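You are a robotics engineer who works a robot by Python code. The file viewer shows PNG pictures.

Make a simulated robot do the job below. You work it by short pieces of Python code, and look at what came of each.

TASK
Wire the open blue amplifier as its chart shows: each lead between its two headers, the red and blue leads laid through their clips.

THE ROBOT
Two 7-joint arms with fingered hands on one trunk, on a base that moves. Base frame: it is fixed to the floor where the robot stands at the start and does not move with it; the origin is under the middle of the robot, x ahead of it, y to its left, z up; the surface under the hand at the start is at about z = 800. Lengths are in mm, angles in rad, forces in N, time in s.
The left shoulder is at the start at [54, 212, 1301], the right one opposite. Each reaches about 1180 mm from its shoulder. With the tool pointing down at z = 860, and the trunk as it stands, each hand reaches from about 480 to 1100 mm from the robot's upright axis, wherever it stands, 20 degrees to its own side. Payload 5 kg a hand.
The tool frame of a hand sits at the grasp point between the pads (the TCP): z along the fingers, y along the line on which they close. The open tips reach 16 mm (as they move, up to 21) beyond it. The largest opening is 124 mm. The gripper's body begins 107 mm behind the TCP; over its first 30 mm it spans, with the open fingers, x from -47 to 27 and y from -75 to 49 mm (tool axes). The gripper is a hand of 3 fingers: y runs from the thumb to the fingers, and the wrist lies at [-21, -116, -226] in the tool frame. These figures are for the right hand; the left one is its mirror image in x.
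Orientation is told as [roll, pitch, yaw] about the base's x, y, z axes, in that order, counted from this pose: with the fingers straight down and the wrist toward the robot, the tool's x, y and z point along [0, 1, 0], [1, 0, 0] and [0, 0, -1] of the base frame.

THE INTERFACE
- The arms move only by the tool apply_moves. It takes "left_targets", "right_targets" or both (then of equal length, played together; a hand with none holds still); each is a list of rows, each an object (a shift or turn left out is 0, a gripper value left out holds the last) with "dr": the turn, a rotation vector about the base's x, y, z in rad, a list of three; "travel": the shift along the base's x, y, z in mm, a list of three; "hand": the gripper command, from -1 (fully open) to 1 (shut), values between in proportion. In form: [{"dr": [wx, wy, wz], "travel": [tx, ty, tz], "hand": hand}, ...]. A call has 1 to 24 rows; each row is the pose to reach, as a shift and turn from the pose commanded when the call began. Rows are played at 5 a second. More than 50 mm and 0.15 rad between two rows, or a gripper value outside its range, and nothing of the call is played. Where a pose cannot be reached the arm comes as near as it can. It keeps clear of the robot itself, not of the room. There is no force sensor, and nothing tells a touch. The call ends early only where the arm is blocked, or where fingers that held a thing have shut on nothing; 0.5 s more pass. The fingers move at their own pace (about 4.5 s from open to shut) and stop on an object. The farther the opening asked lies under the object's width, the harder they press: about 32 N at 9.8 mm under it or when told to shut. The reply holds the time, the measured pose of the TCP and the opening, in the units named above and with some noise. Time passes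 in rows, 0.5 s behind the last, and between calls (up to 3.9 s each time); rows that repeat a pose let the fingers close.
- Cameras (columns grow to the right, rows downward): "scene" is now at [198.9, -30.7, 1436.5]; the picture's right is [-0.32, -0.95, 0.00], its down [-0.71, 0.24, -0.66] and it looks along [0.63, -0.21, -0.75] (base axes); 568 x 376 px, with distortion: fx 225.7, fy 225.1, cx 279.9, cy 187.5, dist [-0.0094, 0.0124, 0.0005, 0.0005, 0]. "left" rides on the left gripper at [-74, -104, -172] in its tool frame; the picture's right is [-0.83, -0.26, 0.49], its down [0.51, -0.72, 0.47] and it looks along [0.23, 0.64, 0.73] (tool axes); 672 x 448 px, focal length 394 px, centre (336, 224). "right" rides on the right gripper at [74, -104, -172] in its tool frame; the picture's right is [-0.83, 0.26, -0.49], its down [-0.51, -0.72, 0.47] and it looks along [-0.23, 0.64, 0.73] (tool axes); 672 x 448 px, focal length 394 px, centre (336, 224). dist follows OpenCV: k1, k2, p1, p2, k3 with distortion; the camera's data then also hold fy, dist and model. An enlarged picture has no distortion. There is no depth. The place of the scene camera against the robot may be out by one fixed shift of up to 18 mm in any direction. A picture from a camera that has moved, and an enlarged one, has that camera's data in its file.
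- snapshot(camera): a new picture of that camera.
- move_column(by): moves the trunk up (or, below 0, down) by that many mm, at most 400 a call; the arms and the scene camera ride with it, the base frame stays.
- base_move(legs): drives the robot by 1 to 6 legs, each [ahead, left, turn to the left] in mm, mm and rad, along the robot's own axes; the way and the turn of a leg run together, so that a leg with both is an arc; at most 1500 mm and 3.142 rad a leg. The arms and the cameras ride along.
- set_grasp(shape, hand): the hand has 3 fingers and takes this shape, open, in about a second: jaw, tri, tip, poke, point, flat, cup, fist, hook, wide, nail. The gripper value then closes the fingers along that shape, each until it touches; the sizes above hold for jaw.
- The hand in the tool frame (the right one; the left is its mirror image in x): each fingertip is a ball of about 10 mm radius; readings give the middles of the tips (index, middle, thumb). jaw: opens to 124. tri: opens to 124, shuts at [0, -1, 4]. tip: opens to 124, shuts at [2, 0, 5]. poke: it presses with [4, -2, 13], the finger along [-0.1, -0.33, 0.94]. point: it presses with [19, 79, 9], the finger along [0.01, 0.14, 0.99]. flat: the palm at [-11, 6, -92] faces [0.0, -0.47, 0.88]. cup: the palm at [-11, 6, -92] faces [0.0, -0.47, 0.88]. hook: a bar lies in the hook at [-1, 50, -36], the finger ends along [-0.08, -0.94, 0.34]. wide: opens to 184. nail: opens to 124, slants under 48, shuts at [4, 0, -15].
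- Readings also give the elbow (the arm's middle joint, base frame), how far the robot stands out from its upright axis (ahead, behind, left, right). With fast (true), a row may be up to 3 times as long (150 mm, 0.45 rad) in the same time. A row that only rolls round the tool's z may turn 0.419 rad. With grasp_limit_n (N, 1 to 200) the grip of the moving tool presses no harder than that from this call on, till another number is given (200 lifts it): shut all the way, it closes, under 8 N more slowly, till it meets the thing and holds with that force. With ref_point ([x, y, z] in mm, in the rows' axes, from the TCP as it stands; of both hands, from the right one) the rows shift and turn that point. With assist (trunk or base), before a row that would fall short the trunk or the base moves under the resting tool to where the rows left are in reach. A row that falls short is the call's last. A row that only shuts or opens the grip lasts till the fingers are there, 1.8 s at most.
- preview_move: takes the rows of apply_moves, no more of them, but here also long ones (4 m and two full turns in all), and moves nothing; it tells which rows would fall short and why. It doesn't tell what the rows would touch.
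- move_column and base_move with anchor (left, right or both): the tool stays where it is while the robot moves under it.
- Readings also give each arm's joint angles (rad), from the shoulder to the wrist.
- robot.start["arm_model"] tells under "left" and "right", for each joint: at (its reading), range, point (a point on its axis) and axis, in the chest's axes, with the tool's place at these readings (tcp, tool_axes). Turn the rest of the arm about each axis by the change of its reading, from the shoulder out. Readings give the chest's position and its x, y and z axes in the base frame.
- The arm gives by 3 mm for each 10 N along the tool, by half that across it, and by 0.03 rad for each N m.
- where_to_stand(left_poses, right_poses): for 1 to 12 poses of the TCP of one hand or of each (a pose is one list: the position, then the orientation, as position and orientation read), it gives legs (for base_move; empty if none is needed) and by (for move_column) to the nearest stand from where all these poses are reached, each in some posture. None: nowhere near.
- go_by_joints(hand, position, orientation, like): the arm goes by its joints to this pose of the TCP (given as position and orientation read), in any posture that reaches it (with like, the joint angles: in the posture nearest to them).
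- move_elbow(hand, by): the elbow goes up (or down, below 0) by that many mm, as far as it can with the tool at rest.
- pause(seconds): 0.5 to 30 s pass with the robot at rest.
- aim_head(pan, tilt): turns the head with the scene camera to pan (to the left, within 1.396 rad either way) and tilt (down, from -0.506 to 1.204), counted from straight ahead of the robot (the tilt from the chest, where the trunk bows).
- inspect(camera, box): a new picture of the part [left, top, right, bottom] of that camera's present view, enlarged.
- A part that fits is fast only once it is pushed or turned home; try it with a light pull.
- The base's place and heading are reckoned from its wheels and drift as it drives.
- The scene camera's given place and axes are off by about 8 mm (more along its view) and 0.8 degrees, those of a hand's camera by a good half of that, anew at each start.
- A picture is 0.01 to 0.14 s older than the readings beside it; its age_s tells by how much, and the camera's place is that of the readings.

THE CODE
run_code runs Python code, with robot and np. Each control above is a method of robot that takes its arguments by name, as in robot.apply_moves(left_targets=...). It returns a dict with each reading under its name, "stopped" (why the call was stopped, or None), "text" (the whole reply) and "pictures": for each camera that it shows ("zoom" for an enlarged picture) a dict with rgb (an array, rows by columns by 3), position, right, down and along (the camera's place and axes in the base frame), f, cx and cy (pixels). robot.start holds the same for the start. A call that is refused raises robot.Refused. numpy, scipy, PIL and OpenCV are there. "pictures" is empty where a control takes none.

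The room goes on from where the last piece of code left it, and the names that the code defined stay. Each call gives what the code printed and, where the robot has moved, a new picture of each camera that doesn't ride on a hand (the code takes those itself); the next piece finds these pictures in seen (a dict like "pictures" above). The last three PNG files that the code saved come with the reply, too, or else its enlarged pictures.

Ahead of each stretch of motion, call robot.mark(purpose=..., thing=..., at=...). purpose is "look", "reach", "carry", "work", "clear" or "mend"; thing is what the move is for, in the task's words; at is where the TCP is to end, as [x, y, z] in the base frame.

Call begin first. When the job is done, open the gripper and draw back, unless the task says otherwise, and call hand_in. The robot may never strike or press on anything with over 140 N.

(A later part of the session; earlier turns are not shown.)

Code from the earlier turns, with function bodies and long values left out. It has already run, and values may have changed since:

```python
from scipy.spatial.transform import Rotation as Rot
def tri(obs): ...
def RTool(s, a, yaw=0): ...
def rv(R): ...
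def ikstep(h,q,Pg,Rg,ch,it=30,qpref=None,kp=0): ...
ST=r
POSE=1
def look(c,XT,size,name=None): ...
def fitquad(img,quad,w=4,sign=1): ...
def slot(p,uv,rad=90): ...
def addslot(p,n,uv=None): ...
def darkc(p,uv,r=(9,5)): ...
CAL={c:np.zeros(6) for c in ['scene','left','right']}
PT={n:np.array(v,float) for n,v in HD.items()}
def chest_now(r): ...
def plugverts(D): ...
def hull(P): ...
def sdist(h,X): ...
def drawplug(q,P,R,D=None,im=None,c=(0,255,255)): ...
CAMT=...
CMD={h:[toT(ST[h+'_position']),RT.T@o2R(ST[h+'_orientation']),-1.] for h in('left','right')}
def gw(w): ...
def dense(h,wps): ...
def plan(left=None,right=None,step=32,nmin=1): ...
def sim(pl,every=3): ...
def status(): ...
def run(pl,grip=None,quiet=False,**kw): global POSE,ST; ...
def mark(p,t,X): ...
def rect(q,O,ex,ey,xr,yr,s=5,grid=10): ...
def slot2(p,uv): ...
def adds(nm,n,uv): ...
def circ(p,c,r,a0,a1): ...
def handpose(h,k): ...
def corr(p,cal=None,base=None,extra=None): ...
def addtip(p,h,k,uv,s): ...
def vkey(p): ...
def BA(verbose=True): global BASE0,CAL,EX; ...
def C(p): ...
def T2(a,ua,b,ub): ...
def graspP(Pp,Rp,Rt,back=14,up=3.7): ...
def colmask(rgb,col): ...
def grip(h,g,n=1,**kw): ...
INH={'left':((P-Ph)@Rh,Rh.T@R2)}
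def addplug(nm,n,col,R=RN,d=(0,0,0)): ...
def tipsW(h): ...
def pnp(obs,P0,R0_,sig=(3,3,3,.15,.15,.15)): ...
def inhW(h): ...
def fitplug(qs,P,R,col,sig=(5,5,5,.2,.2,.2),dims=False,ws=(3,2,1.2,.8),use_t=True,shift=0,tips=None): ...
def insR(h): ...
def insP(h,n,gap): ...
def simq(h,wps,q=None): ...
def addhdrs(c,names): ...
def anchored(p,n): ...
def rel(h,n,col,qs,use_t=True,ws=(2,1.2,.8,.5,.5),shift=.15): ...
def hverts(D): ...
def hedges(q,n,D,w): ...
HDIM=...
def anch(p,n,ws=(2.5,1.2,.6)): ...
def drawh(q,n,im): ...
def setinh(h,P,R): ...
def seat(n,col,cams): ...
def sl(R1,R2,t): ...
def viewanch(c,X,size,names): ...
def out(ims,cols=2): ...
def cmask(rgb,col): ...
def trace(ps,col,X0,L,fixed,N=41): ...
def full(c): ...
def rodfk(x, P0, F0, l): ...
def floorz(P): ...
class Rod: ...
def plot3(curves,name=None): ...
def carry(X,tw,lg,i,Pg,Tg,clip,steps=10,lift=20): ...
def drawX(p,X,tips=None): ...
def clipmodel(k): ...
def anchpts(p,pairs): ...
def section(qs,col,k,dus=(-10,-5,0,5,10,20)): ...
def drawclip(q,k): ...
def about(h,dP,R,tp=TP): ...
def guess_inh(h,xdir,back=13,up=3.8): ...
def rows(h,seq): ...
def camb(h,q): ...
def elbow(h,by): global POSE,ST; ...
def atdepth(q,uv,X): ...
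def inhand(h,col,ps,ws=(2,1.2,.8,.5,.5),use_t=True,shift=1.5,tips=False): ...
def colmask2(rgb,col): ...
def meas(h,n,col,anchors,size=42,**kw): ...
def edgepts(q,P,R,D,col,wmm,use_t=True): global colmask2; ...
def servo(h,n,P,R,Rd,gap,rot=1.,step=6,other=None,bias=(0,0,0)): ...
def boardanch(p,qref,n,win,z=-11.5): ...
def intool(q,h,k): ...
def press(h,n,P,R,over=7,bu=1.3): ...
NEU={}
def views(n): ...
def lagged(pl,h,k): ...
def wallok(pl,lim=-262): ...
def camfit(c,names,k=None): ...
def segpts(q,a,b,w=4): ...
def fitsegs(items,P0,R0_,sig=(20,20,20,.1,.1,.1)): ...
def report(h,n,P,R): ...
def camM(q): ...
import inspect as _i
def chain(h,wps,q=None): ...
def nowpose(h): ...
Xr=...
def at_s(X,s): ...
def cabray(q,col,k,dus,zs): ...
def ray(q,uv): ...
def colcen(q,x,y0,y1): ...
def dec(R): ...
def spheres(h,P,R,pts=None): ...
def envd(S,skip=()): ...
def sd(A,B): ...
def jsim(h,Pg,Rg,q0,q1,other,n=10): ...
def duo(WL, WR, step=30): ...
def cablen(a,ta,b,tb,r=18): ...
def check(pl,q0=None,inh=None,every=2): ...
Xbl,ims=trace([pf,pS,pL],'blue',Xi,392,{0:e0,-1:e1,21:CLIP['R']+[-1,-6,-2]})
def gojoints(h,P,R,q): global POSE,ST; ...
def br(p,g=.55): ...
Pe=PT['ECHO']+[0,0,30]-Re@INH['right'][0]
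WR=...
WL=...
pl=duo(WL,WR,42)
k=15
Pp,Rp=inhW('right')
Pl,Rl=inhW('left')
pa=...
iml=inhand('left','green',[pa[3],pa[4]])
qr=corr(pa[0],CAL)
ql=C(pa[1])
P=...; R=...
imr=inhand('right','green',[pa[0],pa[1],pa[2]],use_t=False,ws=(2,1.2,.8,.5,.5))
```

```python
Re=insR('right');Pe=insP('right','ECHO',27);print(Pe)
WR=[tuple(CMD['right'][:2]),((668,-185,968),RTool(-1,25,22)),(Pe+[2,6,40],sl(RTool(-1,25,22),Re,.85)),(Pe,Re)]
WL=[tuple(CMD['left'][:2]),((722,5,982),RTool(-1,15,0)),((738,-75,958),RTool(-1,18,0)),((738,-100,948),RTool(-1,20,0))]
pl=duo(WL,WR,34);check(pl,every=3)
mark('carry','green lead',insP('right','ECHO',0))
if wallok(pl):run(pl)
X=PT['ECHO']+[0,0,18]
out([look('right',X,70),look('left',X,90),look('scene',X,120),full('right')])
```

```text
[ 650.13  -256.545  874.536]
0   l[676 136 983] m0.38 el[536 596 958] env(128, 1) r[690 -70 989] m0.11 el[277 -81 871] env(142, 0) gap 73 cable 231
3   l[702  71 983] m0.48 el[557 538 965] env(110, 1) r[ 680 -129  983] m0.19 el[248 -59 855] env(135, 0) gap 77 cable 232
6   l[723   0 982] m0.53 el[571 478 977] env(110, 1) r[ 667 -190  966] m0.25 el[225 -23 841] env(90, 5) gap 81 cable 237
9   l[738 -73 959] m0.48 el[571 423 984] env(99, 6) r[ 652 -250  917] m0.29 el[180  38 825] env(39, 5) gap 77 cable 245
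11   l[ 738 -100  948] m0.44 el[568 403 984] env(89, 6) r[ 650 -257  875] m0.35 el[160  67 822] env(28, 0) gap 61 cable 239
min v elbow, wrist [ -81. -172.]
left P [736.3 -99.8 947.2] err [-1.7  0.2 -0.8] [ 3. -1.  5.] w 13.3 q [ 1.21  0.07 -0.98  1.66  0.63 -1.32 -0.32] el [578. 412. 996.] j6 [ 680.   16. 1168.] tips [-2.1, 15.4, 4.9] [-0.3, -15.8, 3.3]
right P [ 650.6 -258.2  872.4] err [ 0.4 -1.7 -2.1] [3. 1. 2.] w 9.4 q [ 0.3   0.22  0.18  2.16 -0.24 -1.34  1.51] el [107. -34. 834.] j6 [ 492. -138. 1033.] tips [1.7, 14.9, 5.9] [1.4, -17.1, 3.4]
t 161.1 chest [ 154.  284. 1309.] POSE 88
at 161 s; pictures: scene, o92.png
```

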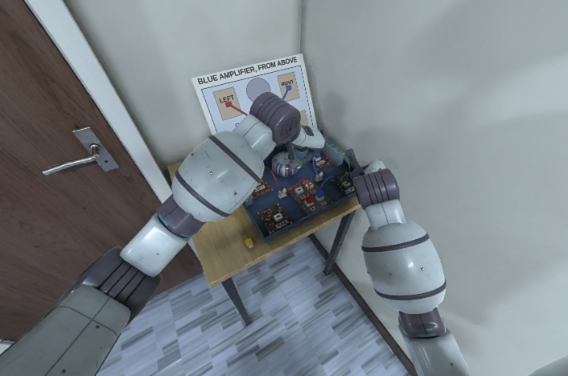

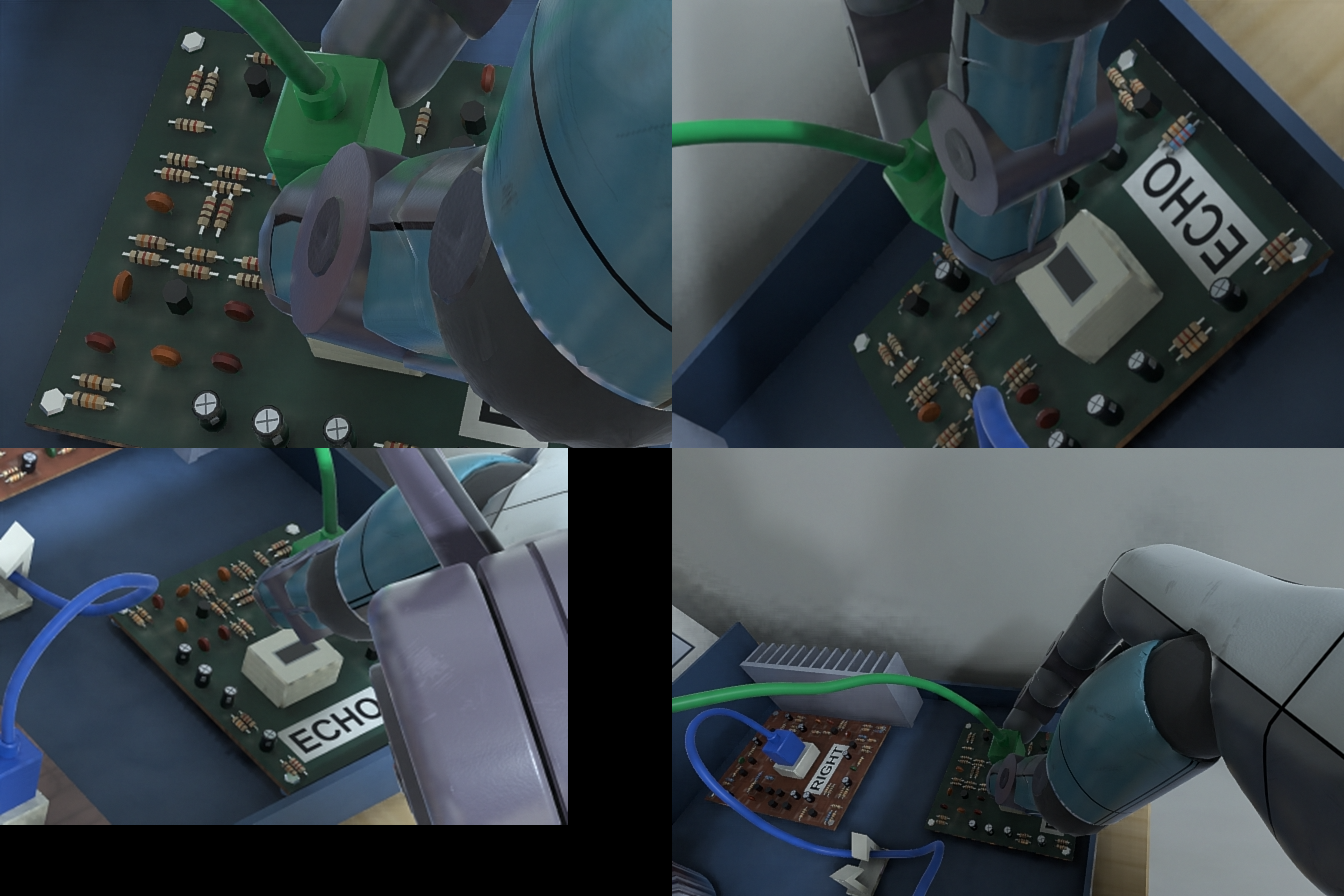

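```python
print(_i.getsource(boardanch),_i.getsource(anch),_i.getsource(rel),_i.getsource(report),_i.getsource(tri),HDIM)
zl=look('left',PT['ECHO']-[0,0,5],48);zs_=look('scene',PT['ECHO']-[0,0,5],48)
ql=anch(zl,'ECHO');qs_=anch(zs_,'ECHO')
zr=look('right',PT['ECHO']-[-10,0,13],100)
out([drawh(ql,'ECHO',zl['rgb'].copy()),drawh(qs_,'ECHO',zs_['rgb'].copy()),drawh(C(zr),'ECHO',zr['rgb'].copy())])
```

```text
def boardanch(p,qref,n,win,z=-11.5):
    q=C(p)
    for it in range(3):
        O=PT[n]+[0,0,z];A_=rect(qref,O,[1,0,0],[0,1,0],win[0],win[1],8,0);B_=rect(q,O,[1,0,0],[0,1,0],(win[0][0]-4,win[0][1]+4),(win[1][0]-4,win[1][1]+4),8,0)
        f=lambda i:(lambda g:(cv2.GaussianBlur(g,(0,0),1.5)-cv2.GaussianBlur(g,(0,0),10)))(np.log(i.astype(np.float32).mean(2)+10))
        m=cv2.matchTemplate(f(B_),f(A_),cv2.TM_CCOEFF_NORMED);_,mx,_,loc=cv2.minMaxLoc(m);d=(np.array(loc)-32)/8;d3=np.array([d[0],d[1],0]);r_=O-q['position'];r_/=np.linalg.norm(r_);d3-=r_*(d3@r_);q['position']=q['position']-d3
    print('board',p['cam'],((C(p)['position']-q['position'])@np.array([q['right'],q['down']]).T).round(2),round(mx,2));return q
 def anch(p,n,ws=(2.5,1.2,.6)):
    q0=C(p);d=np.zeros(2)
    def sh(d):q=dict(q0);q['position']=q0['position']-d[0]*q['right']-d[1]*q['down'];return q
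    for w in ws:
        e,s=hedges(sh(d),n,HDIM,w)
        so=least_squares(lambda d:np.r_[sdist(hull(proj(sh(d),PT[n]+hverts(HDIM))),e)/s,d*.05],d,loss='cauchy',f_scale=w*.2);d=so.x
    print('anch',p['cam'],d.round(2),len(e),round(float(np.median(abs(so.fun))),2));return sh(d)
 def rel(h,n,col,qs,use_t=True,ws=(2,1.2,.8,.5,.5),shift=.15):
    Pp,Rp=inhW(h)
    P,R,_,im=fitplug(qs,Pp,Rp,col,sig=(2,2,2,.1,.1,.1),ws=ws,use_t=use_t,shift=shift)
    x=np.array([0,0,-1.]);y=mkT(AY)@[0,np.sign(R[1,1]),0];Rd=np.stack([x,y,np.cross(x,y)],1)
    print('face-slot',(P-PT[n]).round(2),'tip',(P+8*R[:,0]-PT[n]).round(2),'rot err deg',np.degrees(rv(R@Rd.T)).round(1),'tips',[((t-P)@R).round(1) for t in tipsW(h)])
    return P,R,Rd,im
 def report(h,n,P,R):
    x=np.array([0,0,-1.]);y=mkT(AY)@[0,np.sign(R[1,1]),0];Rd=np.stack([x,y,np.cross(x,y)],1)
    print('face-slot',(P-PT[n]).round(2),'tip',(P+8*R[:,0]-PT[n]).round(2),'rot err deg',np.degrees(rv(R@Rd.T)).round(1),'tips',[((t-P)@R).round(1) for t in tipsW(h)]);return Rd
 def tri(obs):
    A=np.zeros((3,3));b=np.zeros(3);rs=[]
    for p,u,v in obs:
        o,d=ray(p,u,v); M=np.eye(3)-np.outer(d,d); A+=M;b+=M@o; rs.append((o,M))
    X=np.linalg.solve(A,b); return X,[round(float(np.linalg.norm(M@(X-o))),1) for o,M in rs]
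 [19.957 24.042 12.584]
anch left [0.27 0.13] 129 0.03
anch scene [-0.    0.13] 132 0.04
at 161 s; pictures: o93.png
```

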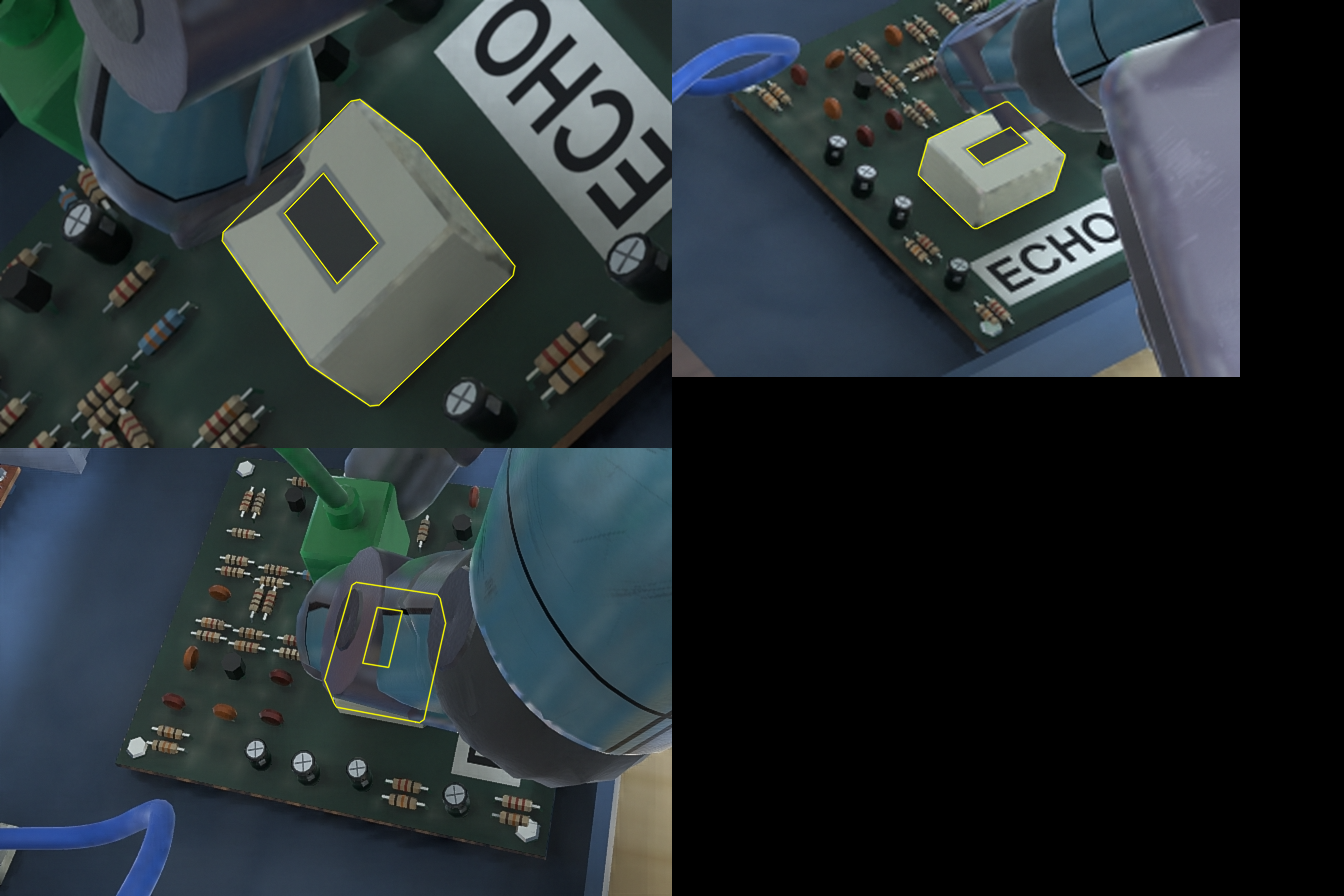

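```python
def ray(q,u,v=None):
    uv=u if v is None else (u,v)
    d=q['along']+(uv[0]-q['cx'])/q['f']*q['right']+(uv[1]-q['cy'])/q['f']*q['down'];d=d/np.linalg.norm(d)
    return d if v is None else (q['position'],d)
_,qref=viewanch('left',PT['ECHO']+[15,0,-12],90,['ECHO'])
def measE(use_scene=True):
    Pp,Rp=inhW('right')
    pr=look('right',Pp+[8,0,-4],64);qr=boardanch(pr,qref,'ECHO',((24,40),(-18,18)))
    pz=look('right',Pp+[0,0,8],42);qz=C(pz);qz['position']=qz['position']+qr['position']-C(pr)['position']
    pl_,ql=viewanch('left',Pp+[0,0,4],50,['ECHO']);qs=[qz,ql]
    if use_scene:ps,q3=viewanch('scene',Pp+[0,0,4],60,['ECHO']);qs.append(q3)
    P,R,Rd,im=rel('right','ECHO','green',qs,use_t=False)
    out([drawh(q,'ECHO',i) for q,i in zip(qs,im)]+[drawh(qr,'ECHO',pr['rgb'].copy())]);return P,R,Rd
P,R,Rd=measE()
```

```text
anch left [0.27 0.13] 129 0.03
board right [0.71 1.53] 0.54
anch left [0.27 0.13] 129 0.03
anch scene [-0.    0.13] 132 0.04
fit n [81, 0, 49, 0, 31, 0] rms 0.48 P [ 659.22 -257.92  858.05] [-0.1 -0.1 -0.   0.2  0.2  0.2] 
face-slot [ 0.09 -1.05 26.99] tip [-0.23 -0.85 19.  ] rot err deg [1.5 2.2 1.2] tips [array([-11.1,  14.9,   4.5]), array([-12. , -17.1,   5.3])]
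at 161 s; pictures: o94.png
```

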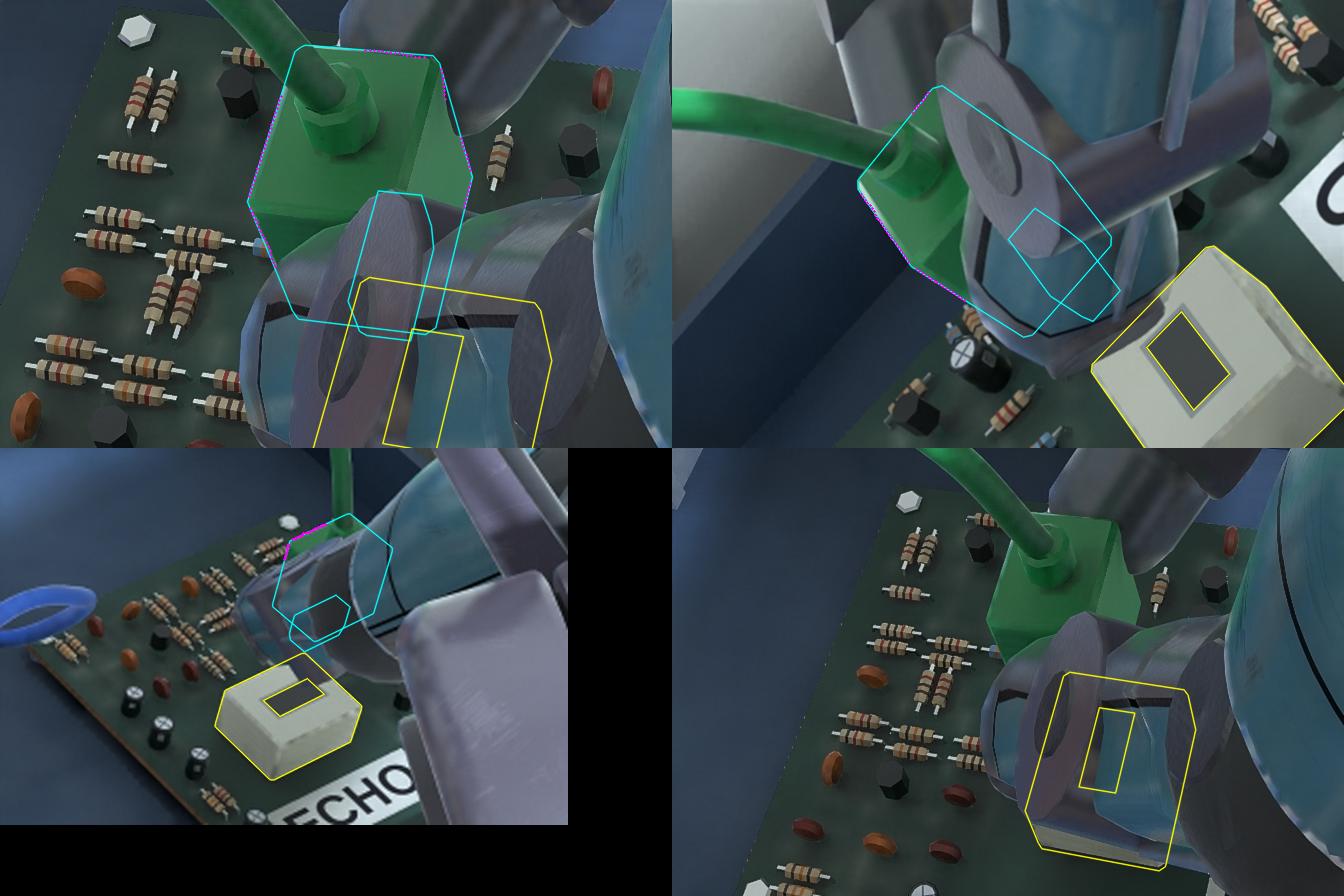

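```python
servo('right','ECHO',P,R,Rd,11,rot=.7,other=np.array([0,-5,-5]))
P,R,Rd=measE()
```

```text
left P [ 737.3 -106.2  943.6] err [-0.7 -1.2  0.6] [3. 0. 4.] w 10.6 q [ 1.21  0.06 -0.98  1.65  0.63 -1.31 -0.32] el [577. 408. 992.] j6 [ 680.    9. 1161.] tips [-2.9, 15.7, 4.9] [0.9, -15.5, 3.2]
right P [ 649.8 -256.1  858.3] err [ 0.1 -1.  -0. ] [ 0. -5. -3.] w 9.6 q [ 0.27  0.22  0.15  2.14 -0.3  -1.28  1.58] el [ 94. -34. 833.] j6 [ 487. -132. 1010.] tips [1.7, 14.9, 5.9] [1.4, -17.1, 3.4]
t 162.2 chest [ 153.  282. 1307.] POSE 89
board right [0.2  2.06] 0.56
anch left [-0.13 -0.5 ] 91 0.03
anch scene [-0.02  0.05] 78 0.01
fit n [82, 0, 55, 0, 37, 0] rms 0.42 P [ 658.7  -256.62  844.09] [-0.2  0.  -0.1  0.1  0.2  0.1] 
face-slot [-0.43  0.25 13.03] tip [-0.48  0.26  5.03] rot err deg [ 0.1  0.4 -0.2] tips [array([-11.4,  14.2,   4.2]), array([-12.5, -17.8,   5.2])]
at 162 s; pictures: scene, o95.png
```

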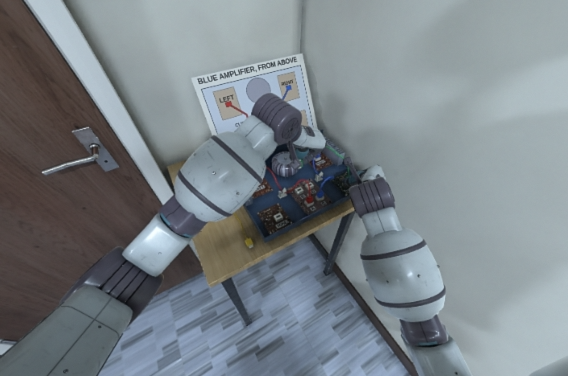

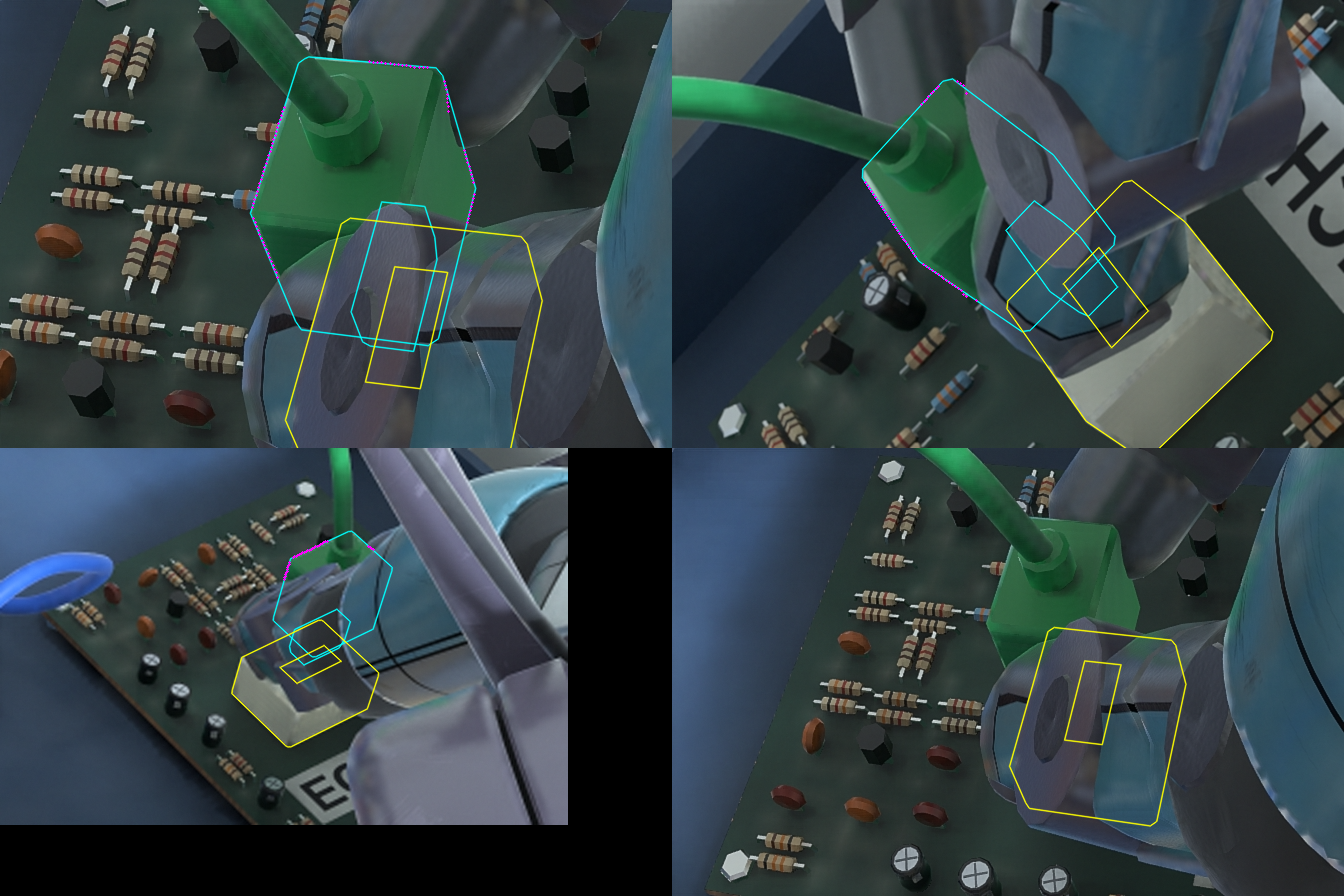

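```python
setinh('right',P,R);tip=P+8*R[:,0]-PT['ECHO'];NEU['right']=CMD['right'][0]-tip-[0,0,8]
mark('work','green lead',NEU['right'])
run(plan(right=[(NEU['right']+[0,0,9],None),(NEU['right']+[0,0,4],None)],step=3.2))
P,R,Rd=measE()
```

```text
left P [ 737.2 -103.7  944. ] err [-0.8  1.3  1. ] [1. 0. 4.] w 10.6 q [ 1.21  0.06 -0.98  1.65  0.63 -1.31 -0.32] el [577. 408. 992.] j6 [ 678.   11. 1162.] tips [-2.9, 15.7, 4.9] [0.9, -15.5, 3.2]
right P [ 651.2 -256.   850.7] err [ 0.9 -0.6  1.4] [ 0. -6. -4.] w 10.0 q [ 0.26  0.22  0.15  2.13 -0.3  -1.26  1.59] el [ 92. -29. 834.] j6 [ 487. -130. 1002.] tips [3.3, 15.0, 5.7] [1.2, -17.2, 2.9]
t 163.3 chest [ 152.  283. 1307.] POSE 90
board right [-0.06  1.17] 0.56
anch left [-0.16 -0.08] 87 0.01
anch scene [0.11 0.04] 52 0.06
fit n [76, 0, 62, 0, 41, 0] rms 0.52 P [ 659.4  -256.32  837.02] [-0.1 -0.2  0.   0.1  0.1  0.2] 
face-slot [0.27 0.55 5.96] tip [ 0.34  0.08 -2.03] rot err deg [-3.4 -0.4  5. ] tips [array([-10.6,  15.1,   4.2]), array([-12.6, -17.3,   3.7])]
at 164 s; pictures: scene, o96.png
```

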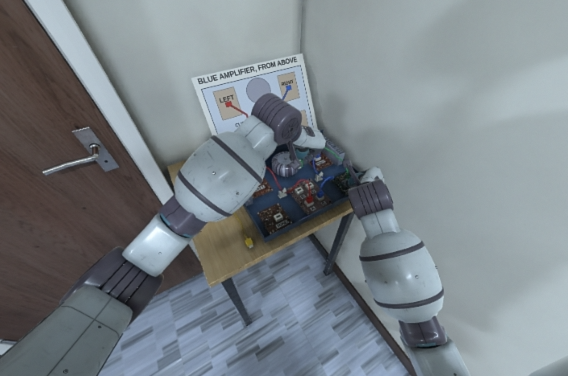

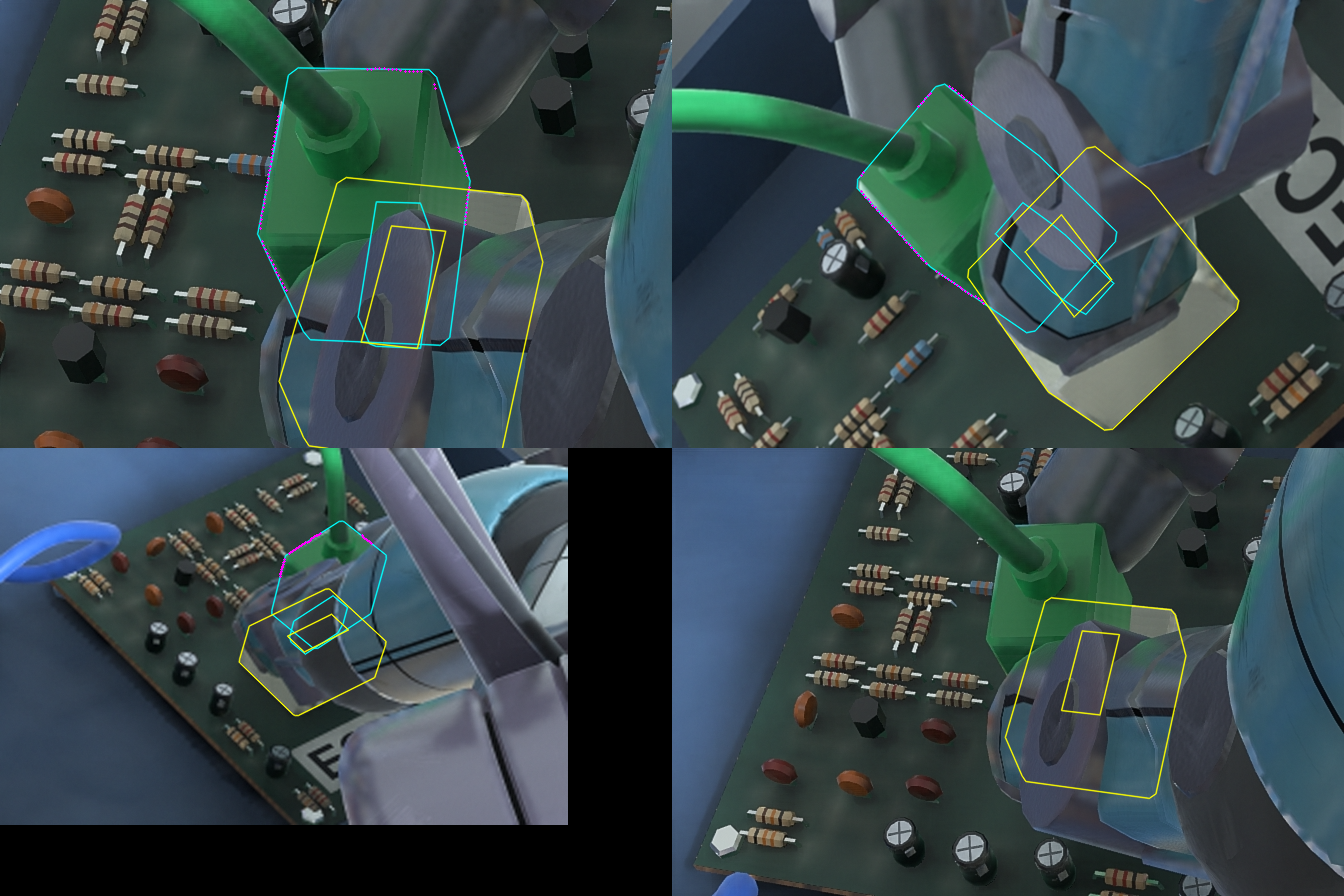

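```python
NEU['right']=NEU['right']+[-0.2,-0.9,0]
run(plan(right=[(NEU['right']+[0,0,2.5],None),(NEU['right']+[0.2,0,-1.5],None)],step=3))
setinh('right',P,R) if False else None
INH['right']=((P-handpose('right',POSE-1)[0])@handpose('right',POSE-1)[1],handpose('right',POSE-1)[1].T@R)
P,R,Rd=measE()
```

```text
left P [ 736.9 -103.6  944.2] err [-1.1  1.4  1.2] [1. 0. 4.] w 10.6 q [ 1.21  0.06 -0.98  1.65  0.63 -1.31 -0.32] el [578. 406. 996.] j6 [ 678.   11. 1162.] tips [-2.9, 15.7, 4.9] [0.9, -15.5, 3.2]
right P [ 648.9 -255.4  848.7] err [-1.3  0.9  4.9] [ -3. -10.  -3.] w 9.6 q [ 0.26  0.22  0.15  2.12 -0.3  -1.25  1.59] el [ 90. -31. 836.] j6 [ 486. -131.  998.] tips [2.5, 15.5, 5.6] [0.9, -15.7, 3.1]
t 164.4 chest [ 152.  284. 1307.] POSE 91
board right [0.88 2.22] 0.57
anch left [0.13 0.04] 85 0.02
anch scene [0.15 0.17] 45 0.02
fit n [76, 0, 57, 0, 40, 0] rms 0.47 P [ 658.84 -256.75  835.31] [-0.3  0.1  0.   0.   0.3  0.1] 
face-slot [-0.29  0.13  4.25] tip [-0.07  0.06 -3.75] rot err deg [-0.5 -1.6  0.7] tips [array([-11.3,  14.5,   4.7]), array([-11.7, -16.8,   6.1])]
at 164 s; pictures: scene, o97.png
```

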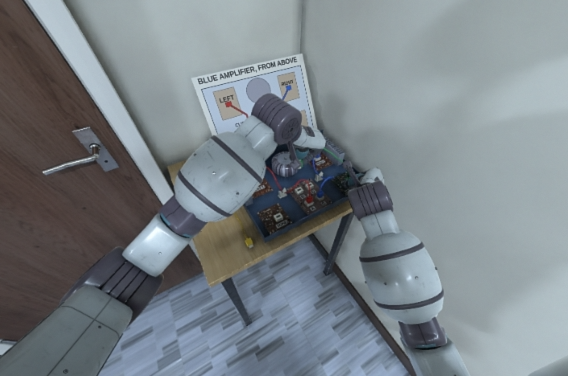

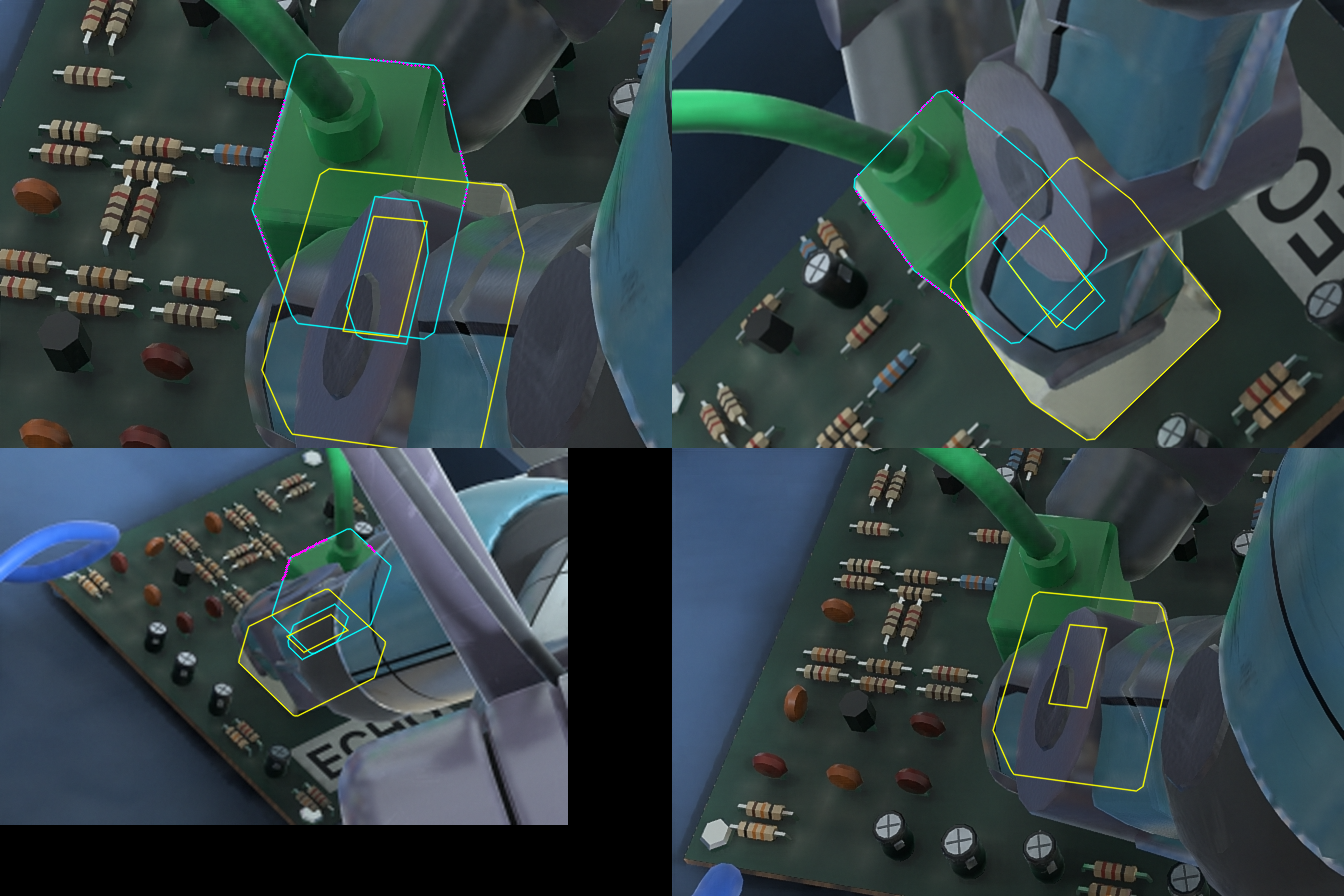

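```python
setinh('right',P,R)
run(plan(right=[(NEU['right']+[1.7,0,-8],None)],step=3))
P,R,Rd=measE()
```

```text
left P [ 736.7 -103.4  944.5] err [-1.3  1.6  1.5] [ 1. -1.  3.] w 10.6 q [ 1.21  0.06 -0.98  1.65  0.63 -1.31 -0.32] el [579. 409. 995.] j6 [ 680.   12. 1164.] tips [-2.9, 15.7, 4.9] [0.9, -15.5, 3.2]
right P [ 651.2 -255.9  843.8] err [-0.5  0.5  6.5] [ -3. -10.  -3.] w 9.7 q [ 0.26  0.21  0.15  2.11 -0.31 -1.24  1.6 ] el [ 89. -27. 833.] j6 [ 488. -130.  995.] tips [2.5, 15.5, 5.6] [0.9, -15.7, 3.1]
t 165.2 chest [ 153.  285. 1309.] POSE 92
board right [-0.28  1.99] 0.57
anch left [0.18 0.02] 76 0.02
anch scene [-0.48 -0.21] 35 0.1
fit n [75, 0, 59, 0, 39, 0] rms 0.45 P [ 659.28 -257.59  829.97] [ 0.1 -0.1  0.1  0.1 -0.1 -0.1] 
face-slot [ 0.15 -0.71 -1.09] tip [ 0.12 -0.7  -9.09] rot err deg [0.1 0.2 0.5] tips [array([-11.7,  14. ,   3.1]), array([-11.8, -17.3,   4.7])]
at 165 s; pictures: scene, o98.png
```

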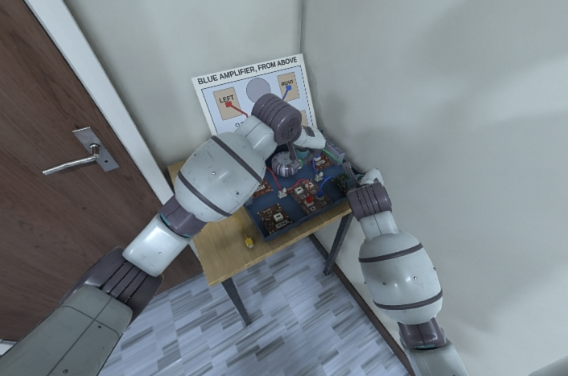

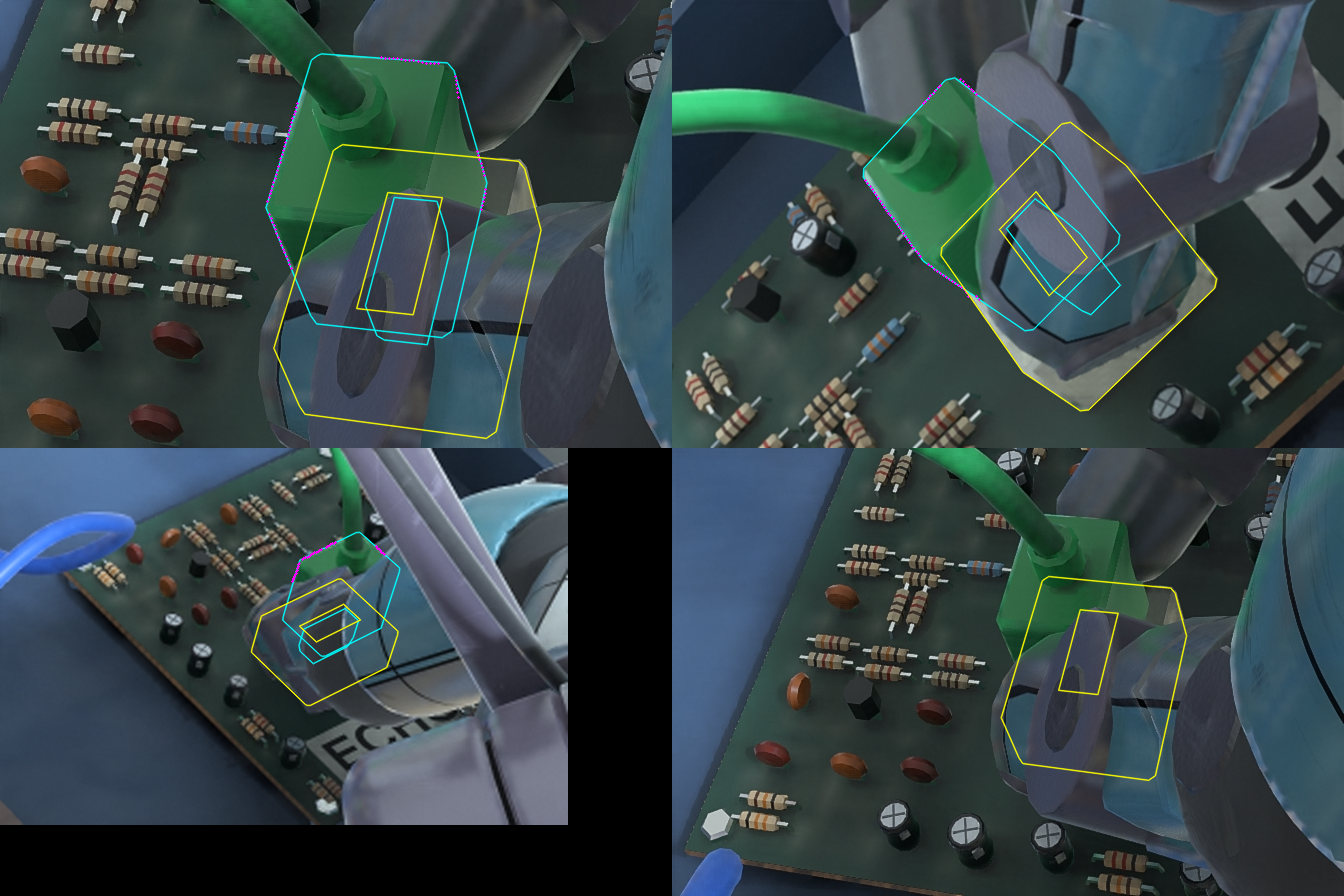

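```python
a=seat('ECHO','green',['left'])
run(plan(right=[(NEU['right']+[0.3,0,0.4],None)],step=4.5))
b=seat('ECHO','green',['left']);out(a+b)
```

```text
anch left [0.19 0.04] 76 0.01
fit n [58, 0] rms 0.33 P [ 659.13 -256.87  830.85] [ 0. -0.] 
SEAT ECHO left [ 0.    0.   -0.21] [-0.2  0.1  0.3]
left P [ 737.8 -103.9  944.1] err [-0.2  1.1  1.1] [-0.  0.  3.] w 10.6 q [ 1.21  0.06 -0.98  1.65  0.63 -1.31 -0.32] el [579. 409. 995.] j6 [ 681.   12. 1163.] tips [-2.9, 15.7, 4.9] [0.9, -15.5, 3.2]
right P [ 650.3 -255.1  845.1] err [ 0.   1.2 -0.6] [ 1. -3. -3.] w 9.1 q [ 0.26  0.21  0.16  2.12 -0.3  -1.25  1.59] el [ 91. -28. 836.] j6 [ 489. -130.  996.] tips [2.3, 14.5, 5.4] [0.9, -15.7, 3.1]
t 166.1 chest [ 155.  285. 1307.] POSE 93
anch left [-0.07 -0.41] 75 0.02
fit n [58, 0] rms 0.41 P [ 659.14 -256.87  830.77] [ 0. -0.] 
SEAT ECHO left [ 0.01  0.   -0.28] [-0.2  0.8  0.6]
at 166 s; pictures: scene, o99.png
```

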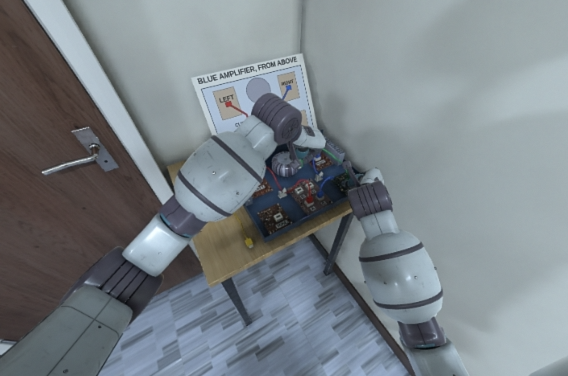

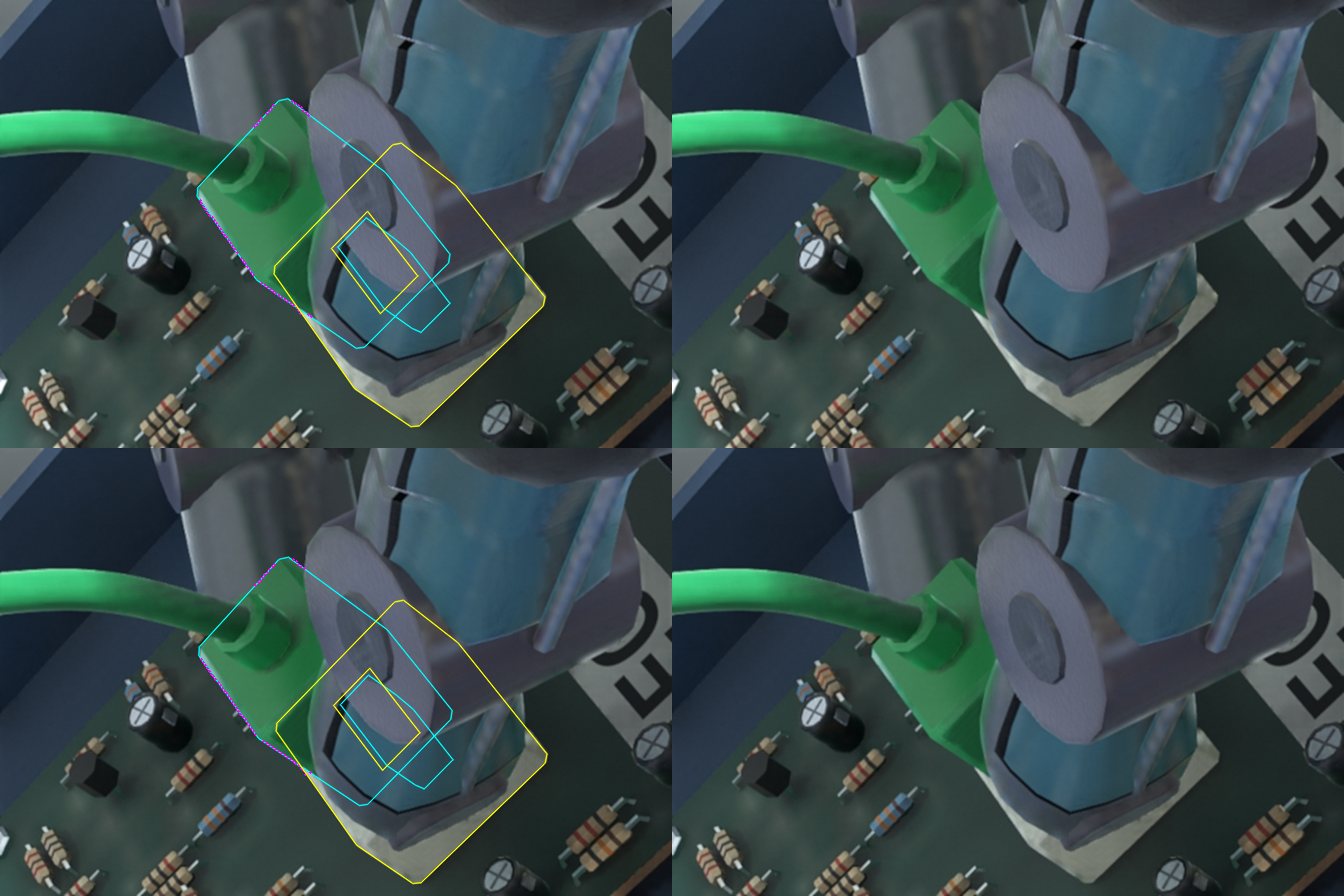

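```python
mark('clear','green lead',NEU['right']+[-60,0,70])
run(plan(right=[(NEU['right']+[0.3,0,-1.2],None)],nmin=4),grip={'right':gw(24)})
RD=insR('left');PD=insP('left','D',12);print(PD,dec(RD))
ch=chest_now(ST);qD,e,ptsD=ikstep('left',ST['left_joint angles'],PD,RD,ch);SD=spheres('left',PD,RD,ptsD)
OB=np.vstack([SD,np.c_[Xbl,np.full(41,2)],np.c_[Xr,np.full(41,2)],[list(PT['C']+[0,0,12])+[14]],[list(PT['A']+[0,0,12])+[14]]])
def los(a,b,S):
    d=b-a;t=np.clip((S[:,:3]-a)@d/(d@d),0,1);return (np.linalg.norm(a+t[:,None]*d-S[:,:3],axis=1)-S[:,3]).min()
camL=PD+RD@CAMT['left'][0];tg=PT['D']+[0,0,6];print('left los',los(camL,tg,OB[len(SD):]))
print('left hand to cables at seat',[sd(spheres('left',insP('left','D',0),RD),np.c_[X,np.full(41,2)]) for X in(Xr,Xbl)])
CR=np.array([[-0.83,0.26,-0.49],[-0.51,-0.72,0.47],[-0.23,0.64,0.73]]);best=[]
for yw in(10,20,30,40,50,60):
  for tl in(0,15,30,45):
    for ln in(0,10,20,30):
      Rq=Rot.from_rotvec([0,-np.radians(ln),0]).as_matrix()@RTool(-1,tl,yw)
      for u in(540,570,600):
        for v in(-275,-255):
          for z in(880,910):
            Pq=np.array([u,v,z],float);cam=Pq+Rq@CAMT['right'][0];c=CR@((tg-cam)@Rq);px=394*c[:2]/c[2]
            if c[2]<0 or abs(px[0])>290 or abs(px[1])>180:continue
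            S=spheres('right',Pq,Rq);l=los(cam,tg,OB);l2=los(cam,tg,S[:45]);ang=np.degrees(np.arccos((tg-cam)@(tg-camL)/np.linalg.norm(tg-cam)/np.linalg.norm(tg-camL)))
            if l2>10 and sd(S,SD)>40 and envd(S)[0]>22:best.append((round(np.degrees(np.linalg.norm(rv(Rq@CMD['right'][1].T)))),round(l),round(ang),yw,tl,ln,u,v,z,cam.round().tolist(),px.round().tolist(),sd(S,SD)))
best=[b for b in best if b[1]>=3];best.sort();print(len(best))
for b in best[:25]:print(b)
```

```text
left P [ 737.5 -104.   943.8] err [-0.5  1.   0.8] [-0.  0.  3.] w 10.6 q [ 1.21  0.06 -0.98  1.65  0.63 -1.31 -0.32] el [579. 409. 995.] j6 [ 681.   12. 1163.] tips [-2.9, 15.7, 4.9] [0.9, -15.5, 3.2]
right P [ 650.2 -256.   843. ] err [-0.1  0.3 -1.1] [ 1. -6. -4.] w 25.8 q [ 0.26  0.22  0.15  2.12 -0.3  -1.25  1.6 ] el [ 90. -35. 834.] j6 [ 490. -130.  995.] tips [1.2, 21.4, 4.5] [0.4, -23.1, 3.8]
t 168.1 chest [ 155.  285. 1307.] POSE 94
[ 715.42  -139.53   862.577] (-1, 30, 0, -2)
left los 3.777592816790336
left hand to cables at seat [-17, -5]
64
(23, 4, 33, 20, 30, 20, 540, -255, 880, [424.0, -165.0, 1036.0], [-266.0, 159.0], 129)
(23, 4, 33, 20, 30, 20, 570, -255, 880, [454.0, -165.0, 1036.0], [-250.0, 178.0], 106)
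(23, 5, 30, 20, 15, 20, 570, -255, 910, [497.0, -148.0, 1081.0], [-286.0, 169.0], 91)
(23, 5, 30, 20, 15, 20, 600, -255, 880, [527.0, -148.0, 1051.0], [-285.0, 173.0], 69)
(25, 7, 35, 20, 30, 0, 600, -255, 880, [544.0, -165.0, 1066.0], [-283.0, 157.0], 74)
(25, 8, 34, 20, 30, 0, 570, -255, 910, [514.0, -165.0, 1096.0], [-284.0, 147.0], 95)
(32, 3, 31, 30, 15, 30, 570, -255, 880, [453.0, -151.0, 1026.0], [-268.0, 130.0], 109)
(32, 5, 31, 30, 15, 20, 600, -255, 910, [510.0, -151.0, 1074.0], [-254.0, 153.0], 77)
(42, 3, 31, 40, 15, 30, 540, -255, 910, [407.0, -158.0, 1047.0], [-242.0, 101.0], 121)
(42, 3, 31, 40, 15, 30, 570, -255, 910, [437.0, -158.0, 1047.0], [-235.0, 123.0], 101)
(42, 3, 32, 40, 15, 30, 570, -255, 880, [437.0, -158.0, 1017.0], [-249.0, 91.0], 108)
(42, 4, 31, 40, 15, 20, 540, -255, 880, [433.0, -158.0, 1038.0], [-271.0, 33.0], 130)
(42, 4, 32, 40, 15, 30, 600, -255, 880, [467.0, -158.0, 1017.0], [-242.0, 115.0], 89)
(42, 5, 33, 40, 15, 30, 540, -255, 880, [407.0, -158.0, 1017.0], [-255.0, 71.0], 129)
(43, 7, 26, 40, 0, 30, 600, -255, 910, [505.0, -128.0, 1054.0], [-282.0, 114.0], 69)
(45, 3, 32, 40, 15, 10, 570, -255, 910, [492.0, -158.0, 1084.0], [-265.0, 51.0], 101)
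(45, 3, 32, 40, 15, 10, 600, -255, 880, [522.0, -158.0, 1054.0], [-268.0, 55.0], 81)
(45, 8, 33, 40, 15, 10, 600, -255, 910, [522.0, -158.0, 1084.0], [-255.0, 83.0], 80)
(49, 3, 34, 40, 15, 0, 600, -255, 880, [554.0, -158.0, 1065.0], [-282.0, 26.0], 64)
(49, 5, 33, 40, 15, 0, 570, -255, 910, [524.0, -158.0, 1095.0], [-281.0, 15.0], 84)
(52, 3, 33, 50, 15, 20, 570, -255, 910, [448.0, -167.0, 1063.0], [-225.0, 55.0], 98)
(52, 4, 32, 50, 15, 20, 540, -255, 910, [418.0, -167.0, 1063.0], [-227.0, 32.0], 118)
(52, 4, 33, 50, 15, 20, 600, -255, 880, [478.0, -167.0, 1033.0], [-232.0, 51.0], 86)
(52, 4, 33, 50, 15, 30, 600, -255, 910, [453.0, -167.0, 1039.0], [-216.0, 115.0], 81)
(52, 5, 33, 50, 15, 20, 540, -255, 880, [418.0, -167.0, 1033.0], [-236.0, 2.0], 125)
at 168 s; pictures: scene
```

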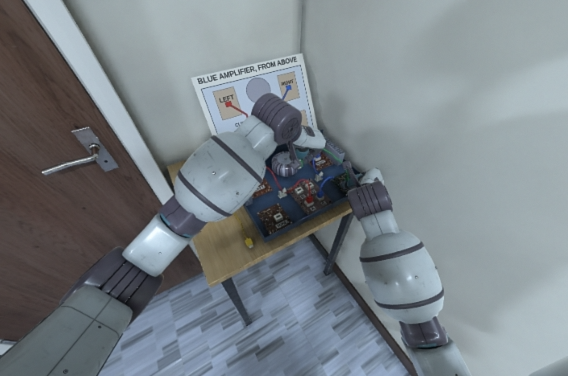

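```python
Pr,Rr=CMD['right'][:2];RD=insR('left');PD=insP('left','D',30)
WR=[(Pr,Rr),(Pr+[-12,0,13],Rr),(Pr+[-45,0,42],RTool(-1,36,8)),((570,-255,905),RTool(-1,30,26)),((570,-255,905),RTool(-1,30,26))]
Pl,Rl=CMD['left'][:2]
WL=[(Pl,Rl),(Pl,Rl),(Pl+[0,-8,-2],Rl),((728,-141,922),RD),(PD,RD)]
pl=duo(WL,WR,17);check(pl,inh={'left':INH['left'],'right':INH['right']})
if wallok(pl):
    run({h:s[:4] for h,s in pl.items()},quiet=True) if False else None
    mark('carry','green lead',insP('left','D',0));run(pl)
X=PT['D']+[0,0,22]
out([look('left',X,70),look('right',X,90),full('left'),full('right')])
```

```text
0   l[ 738 -105  943] m0.46 el[579 408 995] env(85, 6) r[ 645 -256  850] m0.38 el[ 85 -34 835] env(3, 0) gap 66 cable 244
2   l[ 738 -106  943] m0.46 el[579 407 996] env(85, 6) r[ 625 -256  869] m0.31 el[ 69 -57 842] env(23, 0) gap 84 cable 245
4   l[ 738 -112  941] m0.45 el[578 402 996] env(84, 6) r[ 607 -256  885] m0.26 el[ 52 -90 856] env(31, 5) gap 97 cable 245
6   l[ 737 -122  938] m0.44 el[574 399 993] env(82, 6) r[ 590 -256  895] m0.23 el[  30 -119  872] env(26, 5) gap 99 cable 243
8   l[ 733 -135  931] m0.43 el[568 394 987] env(80, 6) r[ 575 -255  902] m0.21 el[  10 -145  890] env(22, 5) gap 100 cable 237
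10   l[ 727 -141  920] m0.43 el[560 396 978] env(73, 0) r[ 570 -255  905] m0.22 el[   0 -168  906] env(19, 5) gap 106 cable 230
12   l[ 718 -140  889] m0.44 el[548 402 964] env(42, 0) r[ 570 -255  905] m0.22 el[   0 -168  906] env(19, 5) gap 103 cable 224
13   l[ 715 -140  881] m0.44 el[545 404 960] env(33, 0) r[ 570 -255  905] m0.22 el[   0 -168  906] env(19, 5) gap 103 cable 224
min v elbow, wrist [-168. -229.]
left P [ 715.3 -139.2  880.6] err [-0.2  0.3  0. ] [-4.  0.  3.] w 10.6 q [ 1.11  0.04 -1.1   1.64  0.35 -1.14 -0.28] el [544. 403. 959.] j6 [ 620.  -14. 1081.] tips [-2.9, 15.7, 4.9] [0.9, -15.5, 3.2]
right P [ 570.8 -255.5  905. ] err [ 0.8 -0.5  0. ] [ 1. -2. -4.] w 25.9 q [ 0.1   0.55  0.33  2.3   0.34 -1.33  1.2 ] el [   0. -164.  902.] j6 [ 402. -206. 1089.] tips [1.2, 21.4, 4.5] [0.4, -23.1, 3.8]
t 171.3 chest [ 155.  285. 1307.] POSE 95
at 171 s; pictures: scene, o100.png
```

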